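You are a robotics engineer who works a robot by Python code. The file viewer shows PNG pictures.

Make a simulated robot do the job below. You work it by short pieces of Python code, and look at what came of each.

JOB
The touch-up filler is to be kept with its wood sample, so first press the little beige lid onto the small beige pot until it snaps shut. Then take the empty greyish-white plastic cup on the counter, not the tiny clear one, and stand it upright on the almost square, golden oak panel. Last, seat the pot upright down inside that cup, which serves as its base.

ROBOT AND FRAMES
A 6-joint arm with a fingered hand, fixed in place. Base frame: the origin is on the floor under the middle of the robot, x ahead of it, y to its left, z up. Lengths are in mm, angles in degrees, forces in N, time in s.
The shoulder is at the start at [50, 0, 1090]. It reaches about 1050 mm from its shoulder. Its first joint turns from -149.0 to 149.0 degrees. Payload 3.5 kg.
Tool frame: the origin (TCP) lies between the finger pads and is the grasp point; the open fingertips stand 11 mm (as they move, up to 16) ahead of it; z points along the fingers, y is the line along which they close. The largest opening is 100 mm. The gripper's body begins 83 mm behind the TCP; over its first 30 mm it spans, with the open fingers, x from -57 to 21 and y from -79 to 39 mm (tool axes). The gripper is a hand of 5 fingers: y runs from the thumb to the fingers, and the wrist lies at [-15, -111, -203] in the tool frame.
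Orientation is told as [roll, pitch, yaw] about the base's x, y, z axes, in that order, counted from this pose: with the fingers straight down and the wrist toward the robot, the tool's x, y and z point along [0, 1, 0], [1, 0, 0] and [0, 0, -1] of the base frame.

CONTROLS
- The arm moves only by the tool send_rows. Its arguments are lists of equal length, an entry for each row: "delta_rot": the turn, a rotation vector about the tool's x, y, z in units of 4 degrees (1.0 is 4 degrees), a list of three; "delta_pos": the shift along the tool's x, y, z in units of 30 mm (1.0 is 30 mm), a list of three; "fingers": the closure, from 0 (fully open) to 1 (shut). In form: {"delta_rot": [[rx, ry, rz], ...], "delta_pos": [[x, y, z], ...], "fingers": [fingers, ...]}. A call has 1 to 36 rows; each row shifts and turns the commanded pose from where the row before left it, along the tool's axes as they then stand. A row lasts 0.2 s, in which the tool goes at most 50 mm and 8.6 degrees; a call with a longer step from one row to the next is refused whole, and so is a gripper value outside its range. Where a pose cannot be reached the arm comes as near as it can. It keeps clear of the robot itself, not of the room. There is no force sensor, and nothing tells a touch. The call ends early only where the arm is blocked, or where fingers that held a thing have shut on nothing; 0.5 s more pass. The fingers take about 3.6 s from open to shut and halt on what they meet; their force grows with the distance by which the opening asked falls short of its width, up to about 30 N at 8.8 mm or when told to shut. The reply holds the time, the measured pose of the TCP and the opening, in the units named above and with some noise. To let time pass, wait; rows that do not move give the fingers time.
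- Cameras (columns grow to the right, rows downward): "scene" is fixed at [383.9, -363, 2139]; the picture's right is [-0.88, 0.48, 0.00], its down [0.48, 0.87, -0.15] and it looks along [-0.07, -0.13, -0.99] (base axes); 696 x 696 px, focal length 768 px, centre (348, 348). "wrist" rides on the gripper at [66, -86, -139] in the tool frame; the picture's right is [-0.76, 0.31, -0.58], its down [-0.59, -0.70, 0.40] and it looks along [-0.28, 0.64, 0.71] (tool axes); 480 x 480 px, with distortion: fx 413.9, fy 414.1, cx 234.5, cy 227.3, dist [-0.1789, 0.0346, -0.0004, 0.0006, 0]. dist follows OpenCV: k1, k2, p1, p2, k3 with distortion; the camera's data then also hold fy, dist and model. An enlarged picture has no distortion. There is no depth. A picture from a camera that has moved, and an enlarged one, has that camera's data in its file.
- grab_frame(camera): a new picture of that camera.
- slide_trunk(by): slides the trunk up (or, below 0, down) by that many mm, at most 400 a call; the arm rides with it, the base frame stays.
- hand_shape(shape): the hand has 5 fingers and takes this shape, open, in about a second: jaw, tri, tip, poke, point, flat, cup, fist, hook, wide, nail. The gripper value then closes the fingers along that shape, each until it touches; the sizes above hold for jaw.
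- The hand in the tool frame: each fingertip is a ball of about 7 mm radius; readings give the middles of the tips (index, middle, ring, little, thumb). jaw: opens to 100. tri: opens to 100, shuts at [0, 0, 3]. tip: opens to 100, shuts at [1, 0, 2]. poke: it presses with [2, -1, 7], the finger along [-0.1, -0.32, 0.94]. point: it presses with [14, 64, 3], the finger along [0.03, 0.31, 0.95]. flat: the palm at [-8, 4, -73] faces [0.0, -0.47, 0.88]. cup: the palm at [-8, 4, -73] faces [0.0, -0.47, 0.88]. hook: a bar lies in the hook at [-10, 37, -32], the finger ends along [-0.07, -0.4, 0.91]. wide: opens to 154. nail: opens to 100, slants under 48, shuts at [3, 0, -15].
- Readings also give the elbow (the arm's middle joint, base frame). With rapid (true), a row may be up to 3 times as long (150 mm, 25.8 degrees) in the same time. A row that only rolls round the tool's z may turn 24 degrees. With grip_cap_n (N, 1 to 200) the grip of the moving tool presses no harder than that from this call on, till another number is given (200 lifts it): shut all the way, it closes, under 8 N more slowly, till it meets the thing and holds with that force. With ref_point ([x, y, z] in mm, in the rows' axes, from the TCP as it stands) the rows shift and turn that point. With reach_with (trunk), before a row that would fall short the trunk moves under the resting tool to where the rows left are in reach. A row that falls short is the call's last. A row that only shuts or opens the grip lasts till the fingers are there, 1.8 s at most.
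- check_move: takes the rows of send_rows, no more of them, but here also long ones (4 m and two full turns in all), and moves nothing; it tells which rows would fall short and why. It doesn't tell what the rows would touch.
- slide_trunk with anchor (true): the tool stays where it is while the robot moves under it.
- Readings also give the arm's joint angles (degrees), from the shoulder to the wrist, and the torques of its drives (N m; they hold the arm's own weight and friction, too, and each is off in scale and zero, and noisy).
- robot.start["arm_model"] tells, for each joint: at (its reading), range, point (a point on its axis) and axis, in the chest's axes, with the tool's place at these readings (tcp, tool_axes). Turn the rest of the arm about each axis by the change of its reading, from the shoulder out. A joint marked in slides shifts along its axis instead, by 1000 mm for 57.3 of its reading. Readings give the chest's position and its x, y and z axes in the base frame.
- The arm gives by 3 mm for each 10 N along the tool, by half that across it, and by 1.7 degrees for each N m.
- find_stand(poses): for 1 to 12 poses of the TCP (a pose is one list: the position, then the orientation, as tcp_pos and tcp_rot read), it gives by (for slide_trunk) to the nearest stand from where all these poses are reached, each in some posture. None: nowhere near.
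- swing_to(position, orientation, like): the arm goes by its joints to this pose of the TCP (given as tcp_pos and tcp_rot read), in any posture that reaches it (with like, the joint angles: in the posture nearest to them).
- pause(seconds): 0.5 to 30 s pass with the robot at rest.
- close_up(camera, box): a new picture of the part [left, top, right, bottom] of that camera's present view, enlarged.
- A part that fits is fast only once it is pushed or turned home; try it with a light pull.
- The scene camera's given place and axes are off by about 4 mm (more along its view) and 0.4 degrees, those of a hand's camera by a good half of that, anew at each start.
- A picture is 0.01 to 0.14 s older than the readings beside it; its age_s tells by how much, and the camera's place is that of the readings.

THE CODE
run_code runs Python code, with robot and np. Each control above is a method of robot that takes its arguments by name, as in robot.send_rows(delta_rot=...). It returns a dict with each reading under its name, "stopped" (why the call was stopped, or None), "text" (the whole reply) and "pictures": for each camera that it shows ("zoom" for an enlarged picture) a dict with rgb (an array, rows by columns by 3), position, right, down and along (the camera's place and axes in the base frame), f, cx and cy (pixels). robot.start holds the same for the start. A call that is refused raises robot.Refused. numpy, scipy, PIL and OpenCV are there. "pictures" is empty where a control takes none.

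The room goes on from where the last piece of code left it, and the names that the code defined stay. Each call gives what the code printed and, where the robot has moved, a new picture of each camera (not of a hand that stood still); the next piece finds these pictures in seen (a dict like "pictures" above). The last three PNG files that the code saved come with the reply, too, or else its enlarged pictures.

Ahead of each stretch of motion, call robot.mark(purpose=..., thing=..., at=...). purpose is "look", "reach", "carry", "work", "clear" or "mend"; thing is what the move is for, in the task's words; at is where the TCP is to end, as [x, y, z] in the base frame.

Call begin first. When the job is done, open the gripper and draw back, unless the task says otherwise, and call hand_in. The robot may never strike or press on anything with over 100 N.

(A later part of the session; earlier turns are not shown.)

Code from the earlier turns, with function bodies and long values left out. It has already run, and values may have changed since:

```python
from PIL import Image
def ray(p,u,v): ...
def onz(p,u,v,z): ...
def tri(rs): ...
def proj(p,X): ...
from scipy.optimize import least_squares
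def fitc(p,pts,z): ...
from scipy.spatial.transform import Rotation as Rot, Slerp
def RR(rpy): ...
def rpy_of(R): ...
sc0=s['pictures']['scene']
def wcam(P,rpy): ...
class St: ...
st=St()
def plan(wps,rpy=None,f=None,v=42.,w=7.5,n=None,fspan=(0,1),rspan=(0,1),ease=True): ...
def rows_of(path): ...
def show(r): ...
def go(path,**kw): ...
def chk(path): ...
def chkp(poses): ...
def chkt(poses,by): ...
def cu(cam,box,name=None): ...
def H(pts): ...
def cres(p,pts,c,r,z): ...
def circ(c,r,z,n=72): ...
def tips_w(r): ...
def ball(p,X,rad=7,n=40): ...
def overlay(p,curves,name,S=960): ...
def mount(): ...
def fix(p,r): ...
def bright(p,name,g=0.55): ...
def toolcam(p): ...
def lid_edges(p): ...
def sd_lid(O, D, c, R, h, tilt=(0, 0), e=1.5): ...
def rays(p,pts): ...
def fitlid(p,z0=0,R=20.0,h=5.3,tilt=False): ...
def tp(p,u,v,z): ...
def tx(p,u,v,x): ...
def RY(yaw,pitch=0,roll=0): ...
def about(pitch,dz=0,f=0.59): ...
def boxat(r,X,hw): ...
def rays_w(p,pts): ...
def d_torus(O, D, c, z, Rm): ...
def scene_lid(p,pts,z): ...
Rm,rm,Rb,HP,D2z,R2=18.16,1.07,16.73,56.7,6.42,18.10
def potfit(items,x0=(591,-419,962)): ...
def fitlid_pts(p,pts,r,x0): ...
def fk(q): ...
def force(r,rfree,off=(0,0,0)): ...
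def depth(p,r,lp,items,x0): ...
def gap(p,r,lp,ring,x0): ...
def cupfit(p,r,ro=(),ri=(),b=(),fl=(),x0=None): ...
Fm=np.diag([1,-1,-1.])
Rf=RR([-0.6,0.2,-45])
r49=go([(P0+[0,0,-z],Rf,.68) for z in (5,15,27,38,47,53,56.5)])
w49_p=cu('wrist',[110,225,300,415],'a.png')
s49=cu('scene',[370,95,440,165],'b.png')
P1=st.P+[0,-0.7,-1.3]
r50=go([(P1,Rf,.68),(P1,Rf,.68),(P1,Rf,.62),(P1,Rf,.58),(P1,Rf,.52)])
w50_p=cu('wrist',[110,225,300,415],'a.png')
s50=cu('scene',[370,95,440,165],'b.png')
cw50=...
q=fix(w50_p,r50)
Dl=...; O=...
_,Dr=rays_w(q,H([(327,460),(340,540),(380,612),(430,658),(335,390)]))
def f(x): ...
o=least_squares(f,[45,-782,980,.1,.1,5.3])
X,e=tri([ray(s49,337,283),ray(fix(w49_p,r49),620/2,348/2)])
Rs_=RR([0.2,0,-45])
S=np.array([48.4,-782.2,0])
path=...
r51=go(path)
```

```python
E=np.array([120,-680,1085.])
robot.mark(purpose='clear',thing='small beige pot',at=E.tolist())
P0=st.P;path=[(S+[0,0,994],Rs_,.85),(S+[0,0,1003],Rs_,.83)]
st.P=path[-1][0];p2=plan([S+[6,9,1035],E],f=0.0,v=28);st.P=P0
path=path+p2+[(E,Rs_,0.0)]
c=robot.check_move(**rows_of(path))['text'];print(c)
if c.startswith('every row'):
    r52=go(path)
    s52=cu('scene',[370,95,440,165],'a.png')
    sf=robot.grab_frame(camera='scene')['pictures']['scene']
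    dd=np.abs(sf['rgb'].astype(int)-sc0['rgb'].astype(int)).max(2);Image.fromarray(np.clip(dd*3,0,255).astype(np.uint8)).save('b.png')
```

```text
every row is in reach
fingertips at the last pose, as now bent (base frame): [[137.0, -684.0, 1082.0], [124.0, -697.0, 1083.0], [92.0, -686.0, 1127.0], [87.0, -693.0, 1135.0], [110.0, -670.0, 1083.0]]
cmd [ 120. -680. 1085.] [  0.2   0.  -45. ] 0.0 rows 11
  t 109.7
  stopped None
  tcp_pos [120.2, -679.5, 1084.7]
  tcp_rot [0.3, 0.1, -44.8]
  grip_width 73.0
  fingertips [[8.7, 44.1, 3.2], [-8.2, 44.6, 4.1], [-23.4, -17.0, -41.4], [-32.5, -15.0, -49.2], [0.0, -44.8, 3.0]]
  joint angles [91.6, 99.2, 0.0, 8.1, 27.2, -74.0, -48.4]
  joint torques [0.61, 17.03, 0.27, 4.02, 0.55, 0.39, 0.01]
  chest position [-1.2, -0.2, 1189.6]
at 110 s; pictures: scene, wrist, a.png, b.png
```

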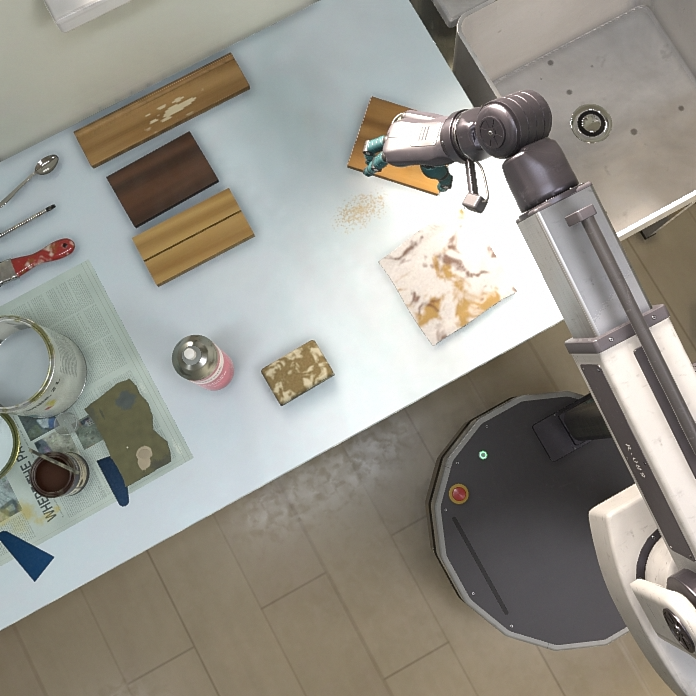

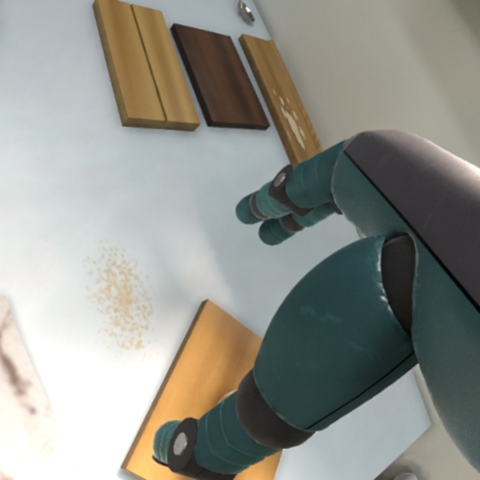

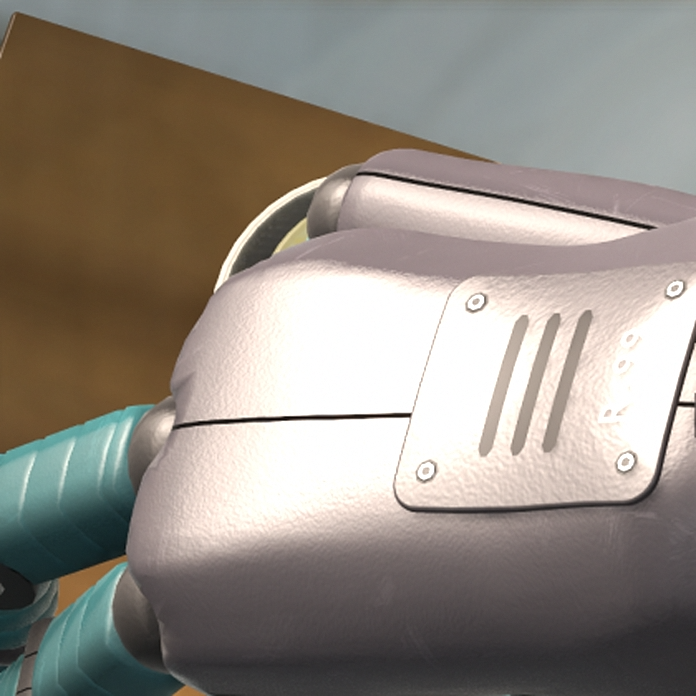

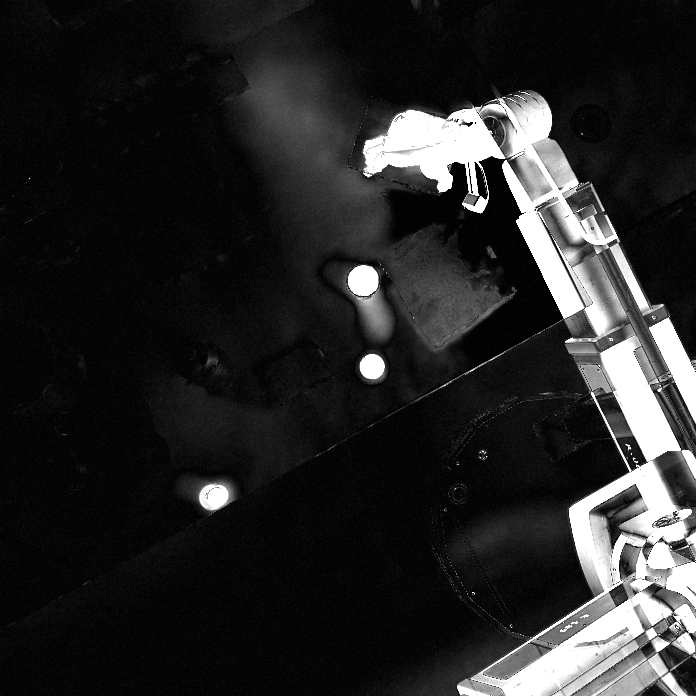

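```python
E=np.array([185,-610,1085.])
robot.mark(purpose='clear',thing='small beige pot',at=E.tolist())
path=plan([E],f=0.0,v=28)
c=robot.check_move(**rows_of(path))['text'];print(c)
if c.startswith('every row'):
    r53=go(path)
    s53=cu('scene',[370,95,440,165],'a.png')
    s53b=cu('scene',[340,80,470,210],'b.png')
```

```text
every row is in reach
fingertips at the last pose, as now bent (base frame): [[230.0, -642.0, 1084.0], [218.0, -656.0, 1081.0], [157.0, -615.0, 1127.0], [152.0, -623.0, 1135.0], [146.0, -571.0, 1083.0]]
cmd [ 185. -610. 1085.] [  0.2   0.  -45. ] 0.0 rows 5
  t 112.0
  stopped None
  tcp_pos [184.9, -611.9, 1085.3]
  tcp_rot [0.3, 0.1, -44.8]
  grip_width 98.9
  fingertips [[9.5, 55.1, 0.5], [-7.9, 57.0, 4.2], [-23.4, -17.0, -41.4], [-32.5, -15.0, -49.2], [0.4, -57.6, 3.5]]
  joint angles [85.0, 100.1, 0.0, 4.3, 24.1, -72.0, -41.8]
  joint torques [-0.13, 15.91, 0.58, 4.66, 0.53, 0.62, 0.02]
  chest position [-1.0, 0.0, 1189.6]
at 112 s; pictures: scene, wrist, a.png, b.png
```

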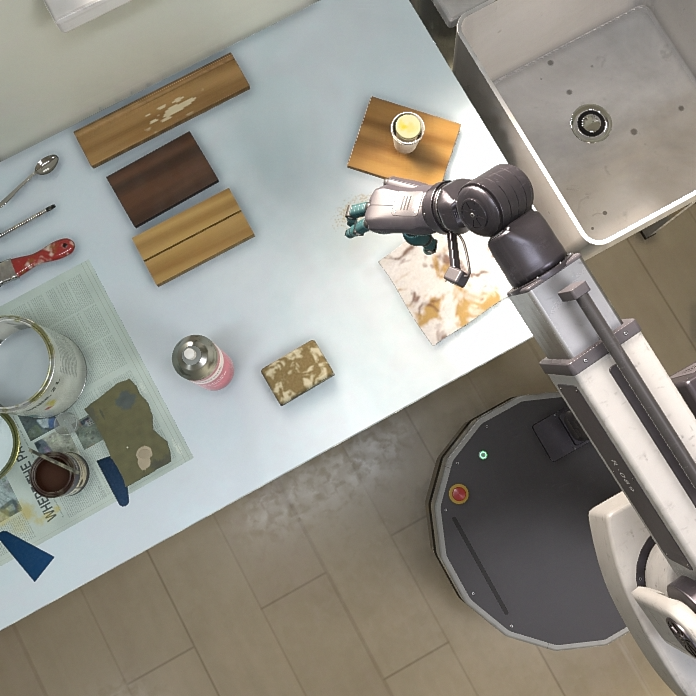

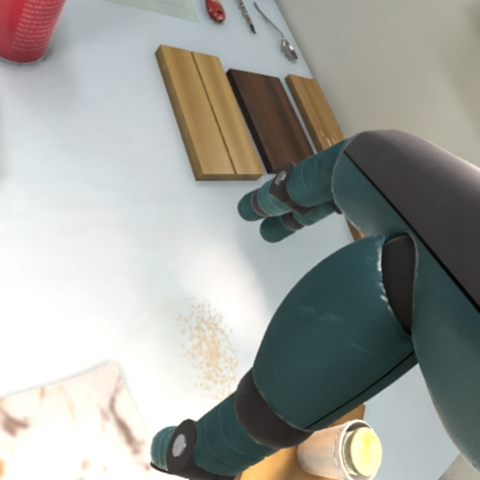

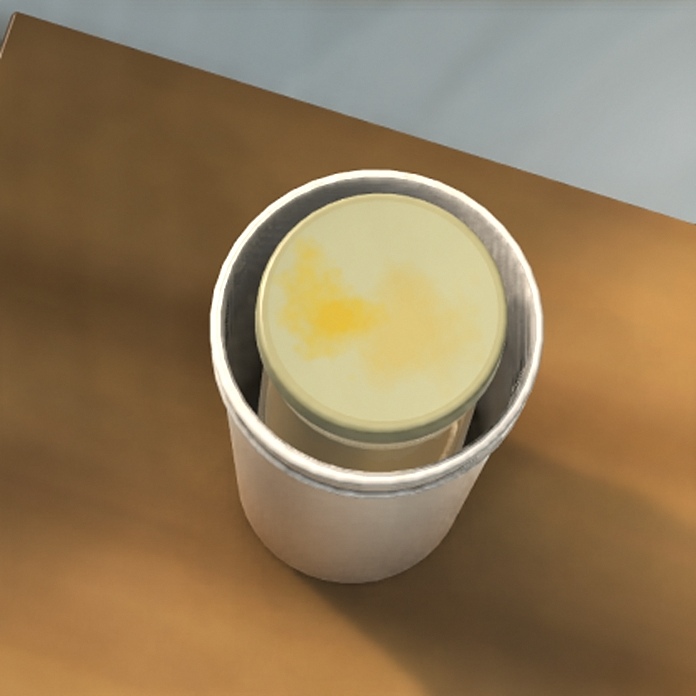

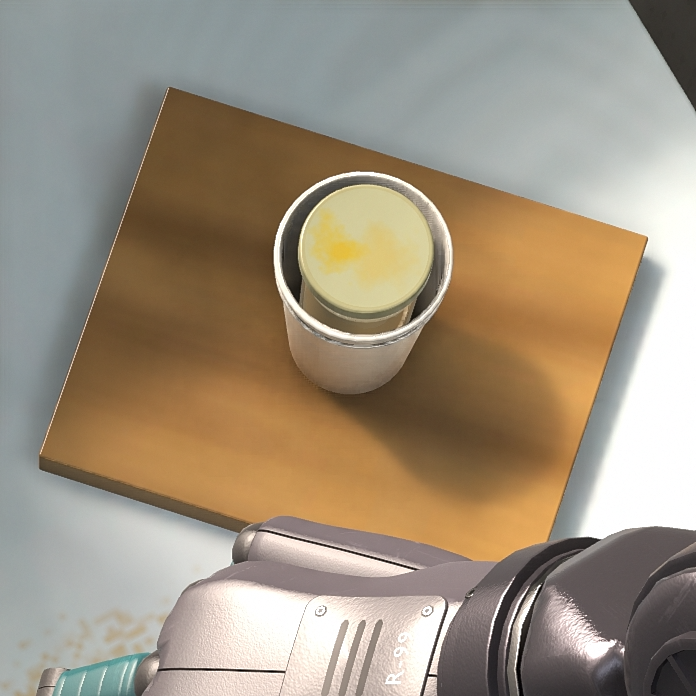

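Request:
hand_in()

```text
Handed in.
```

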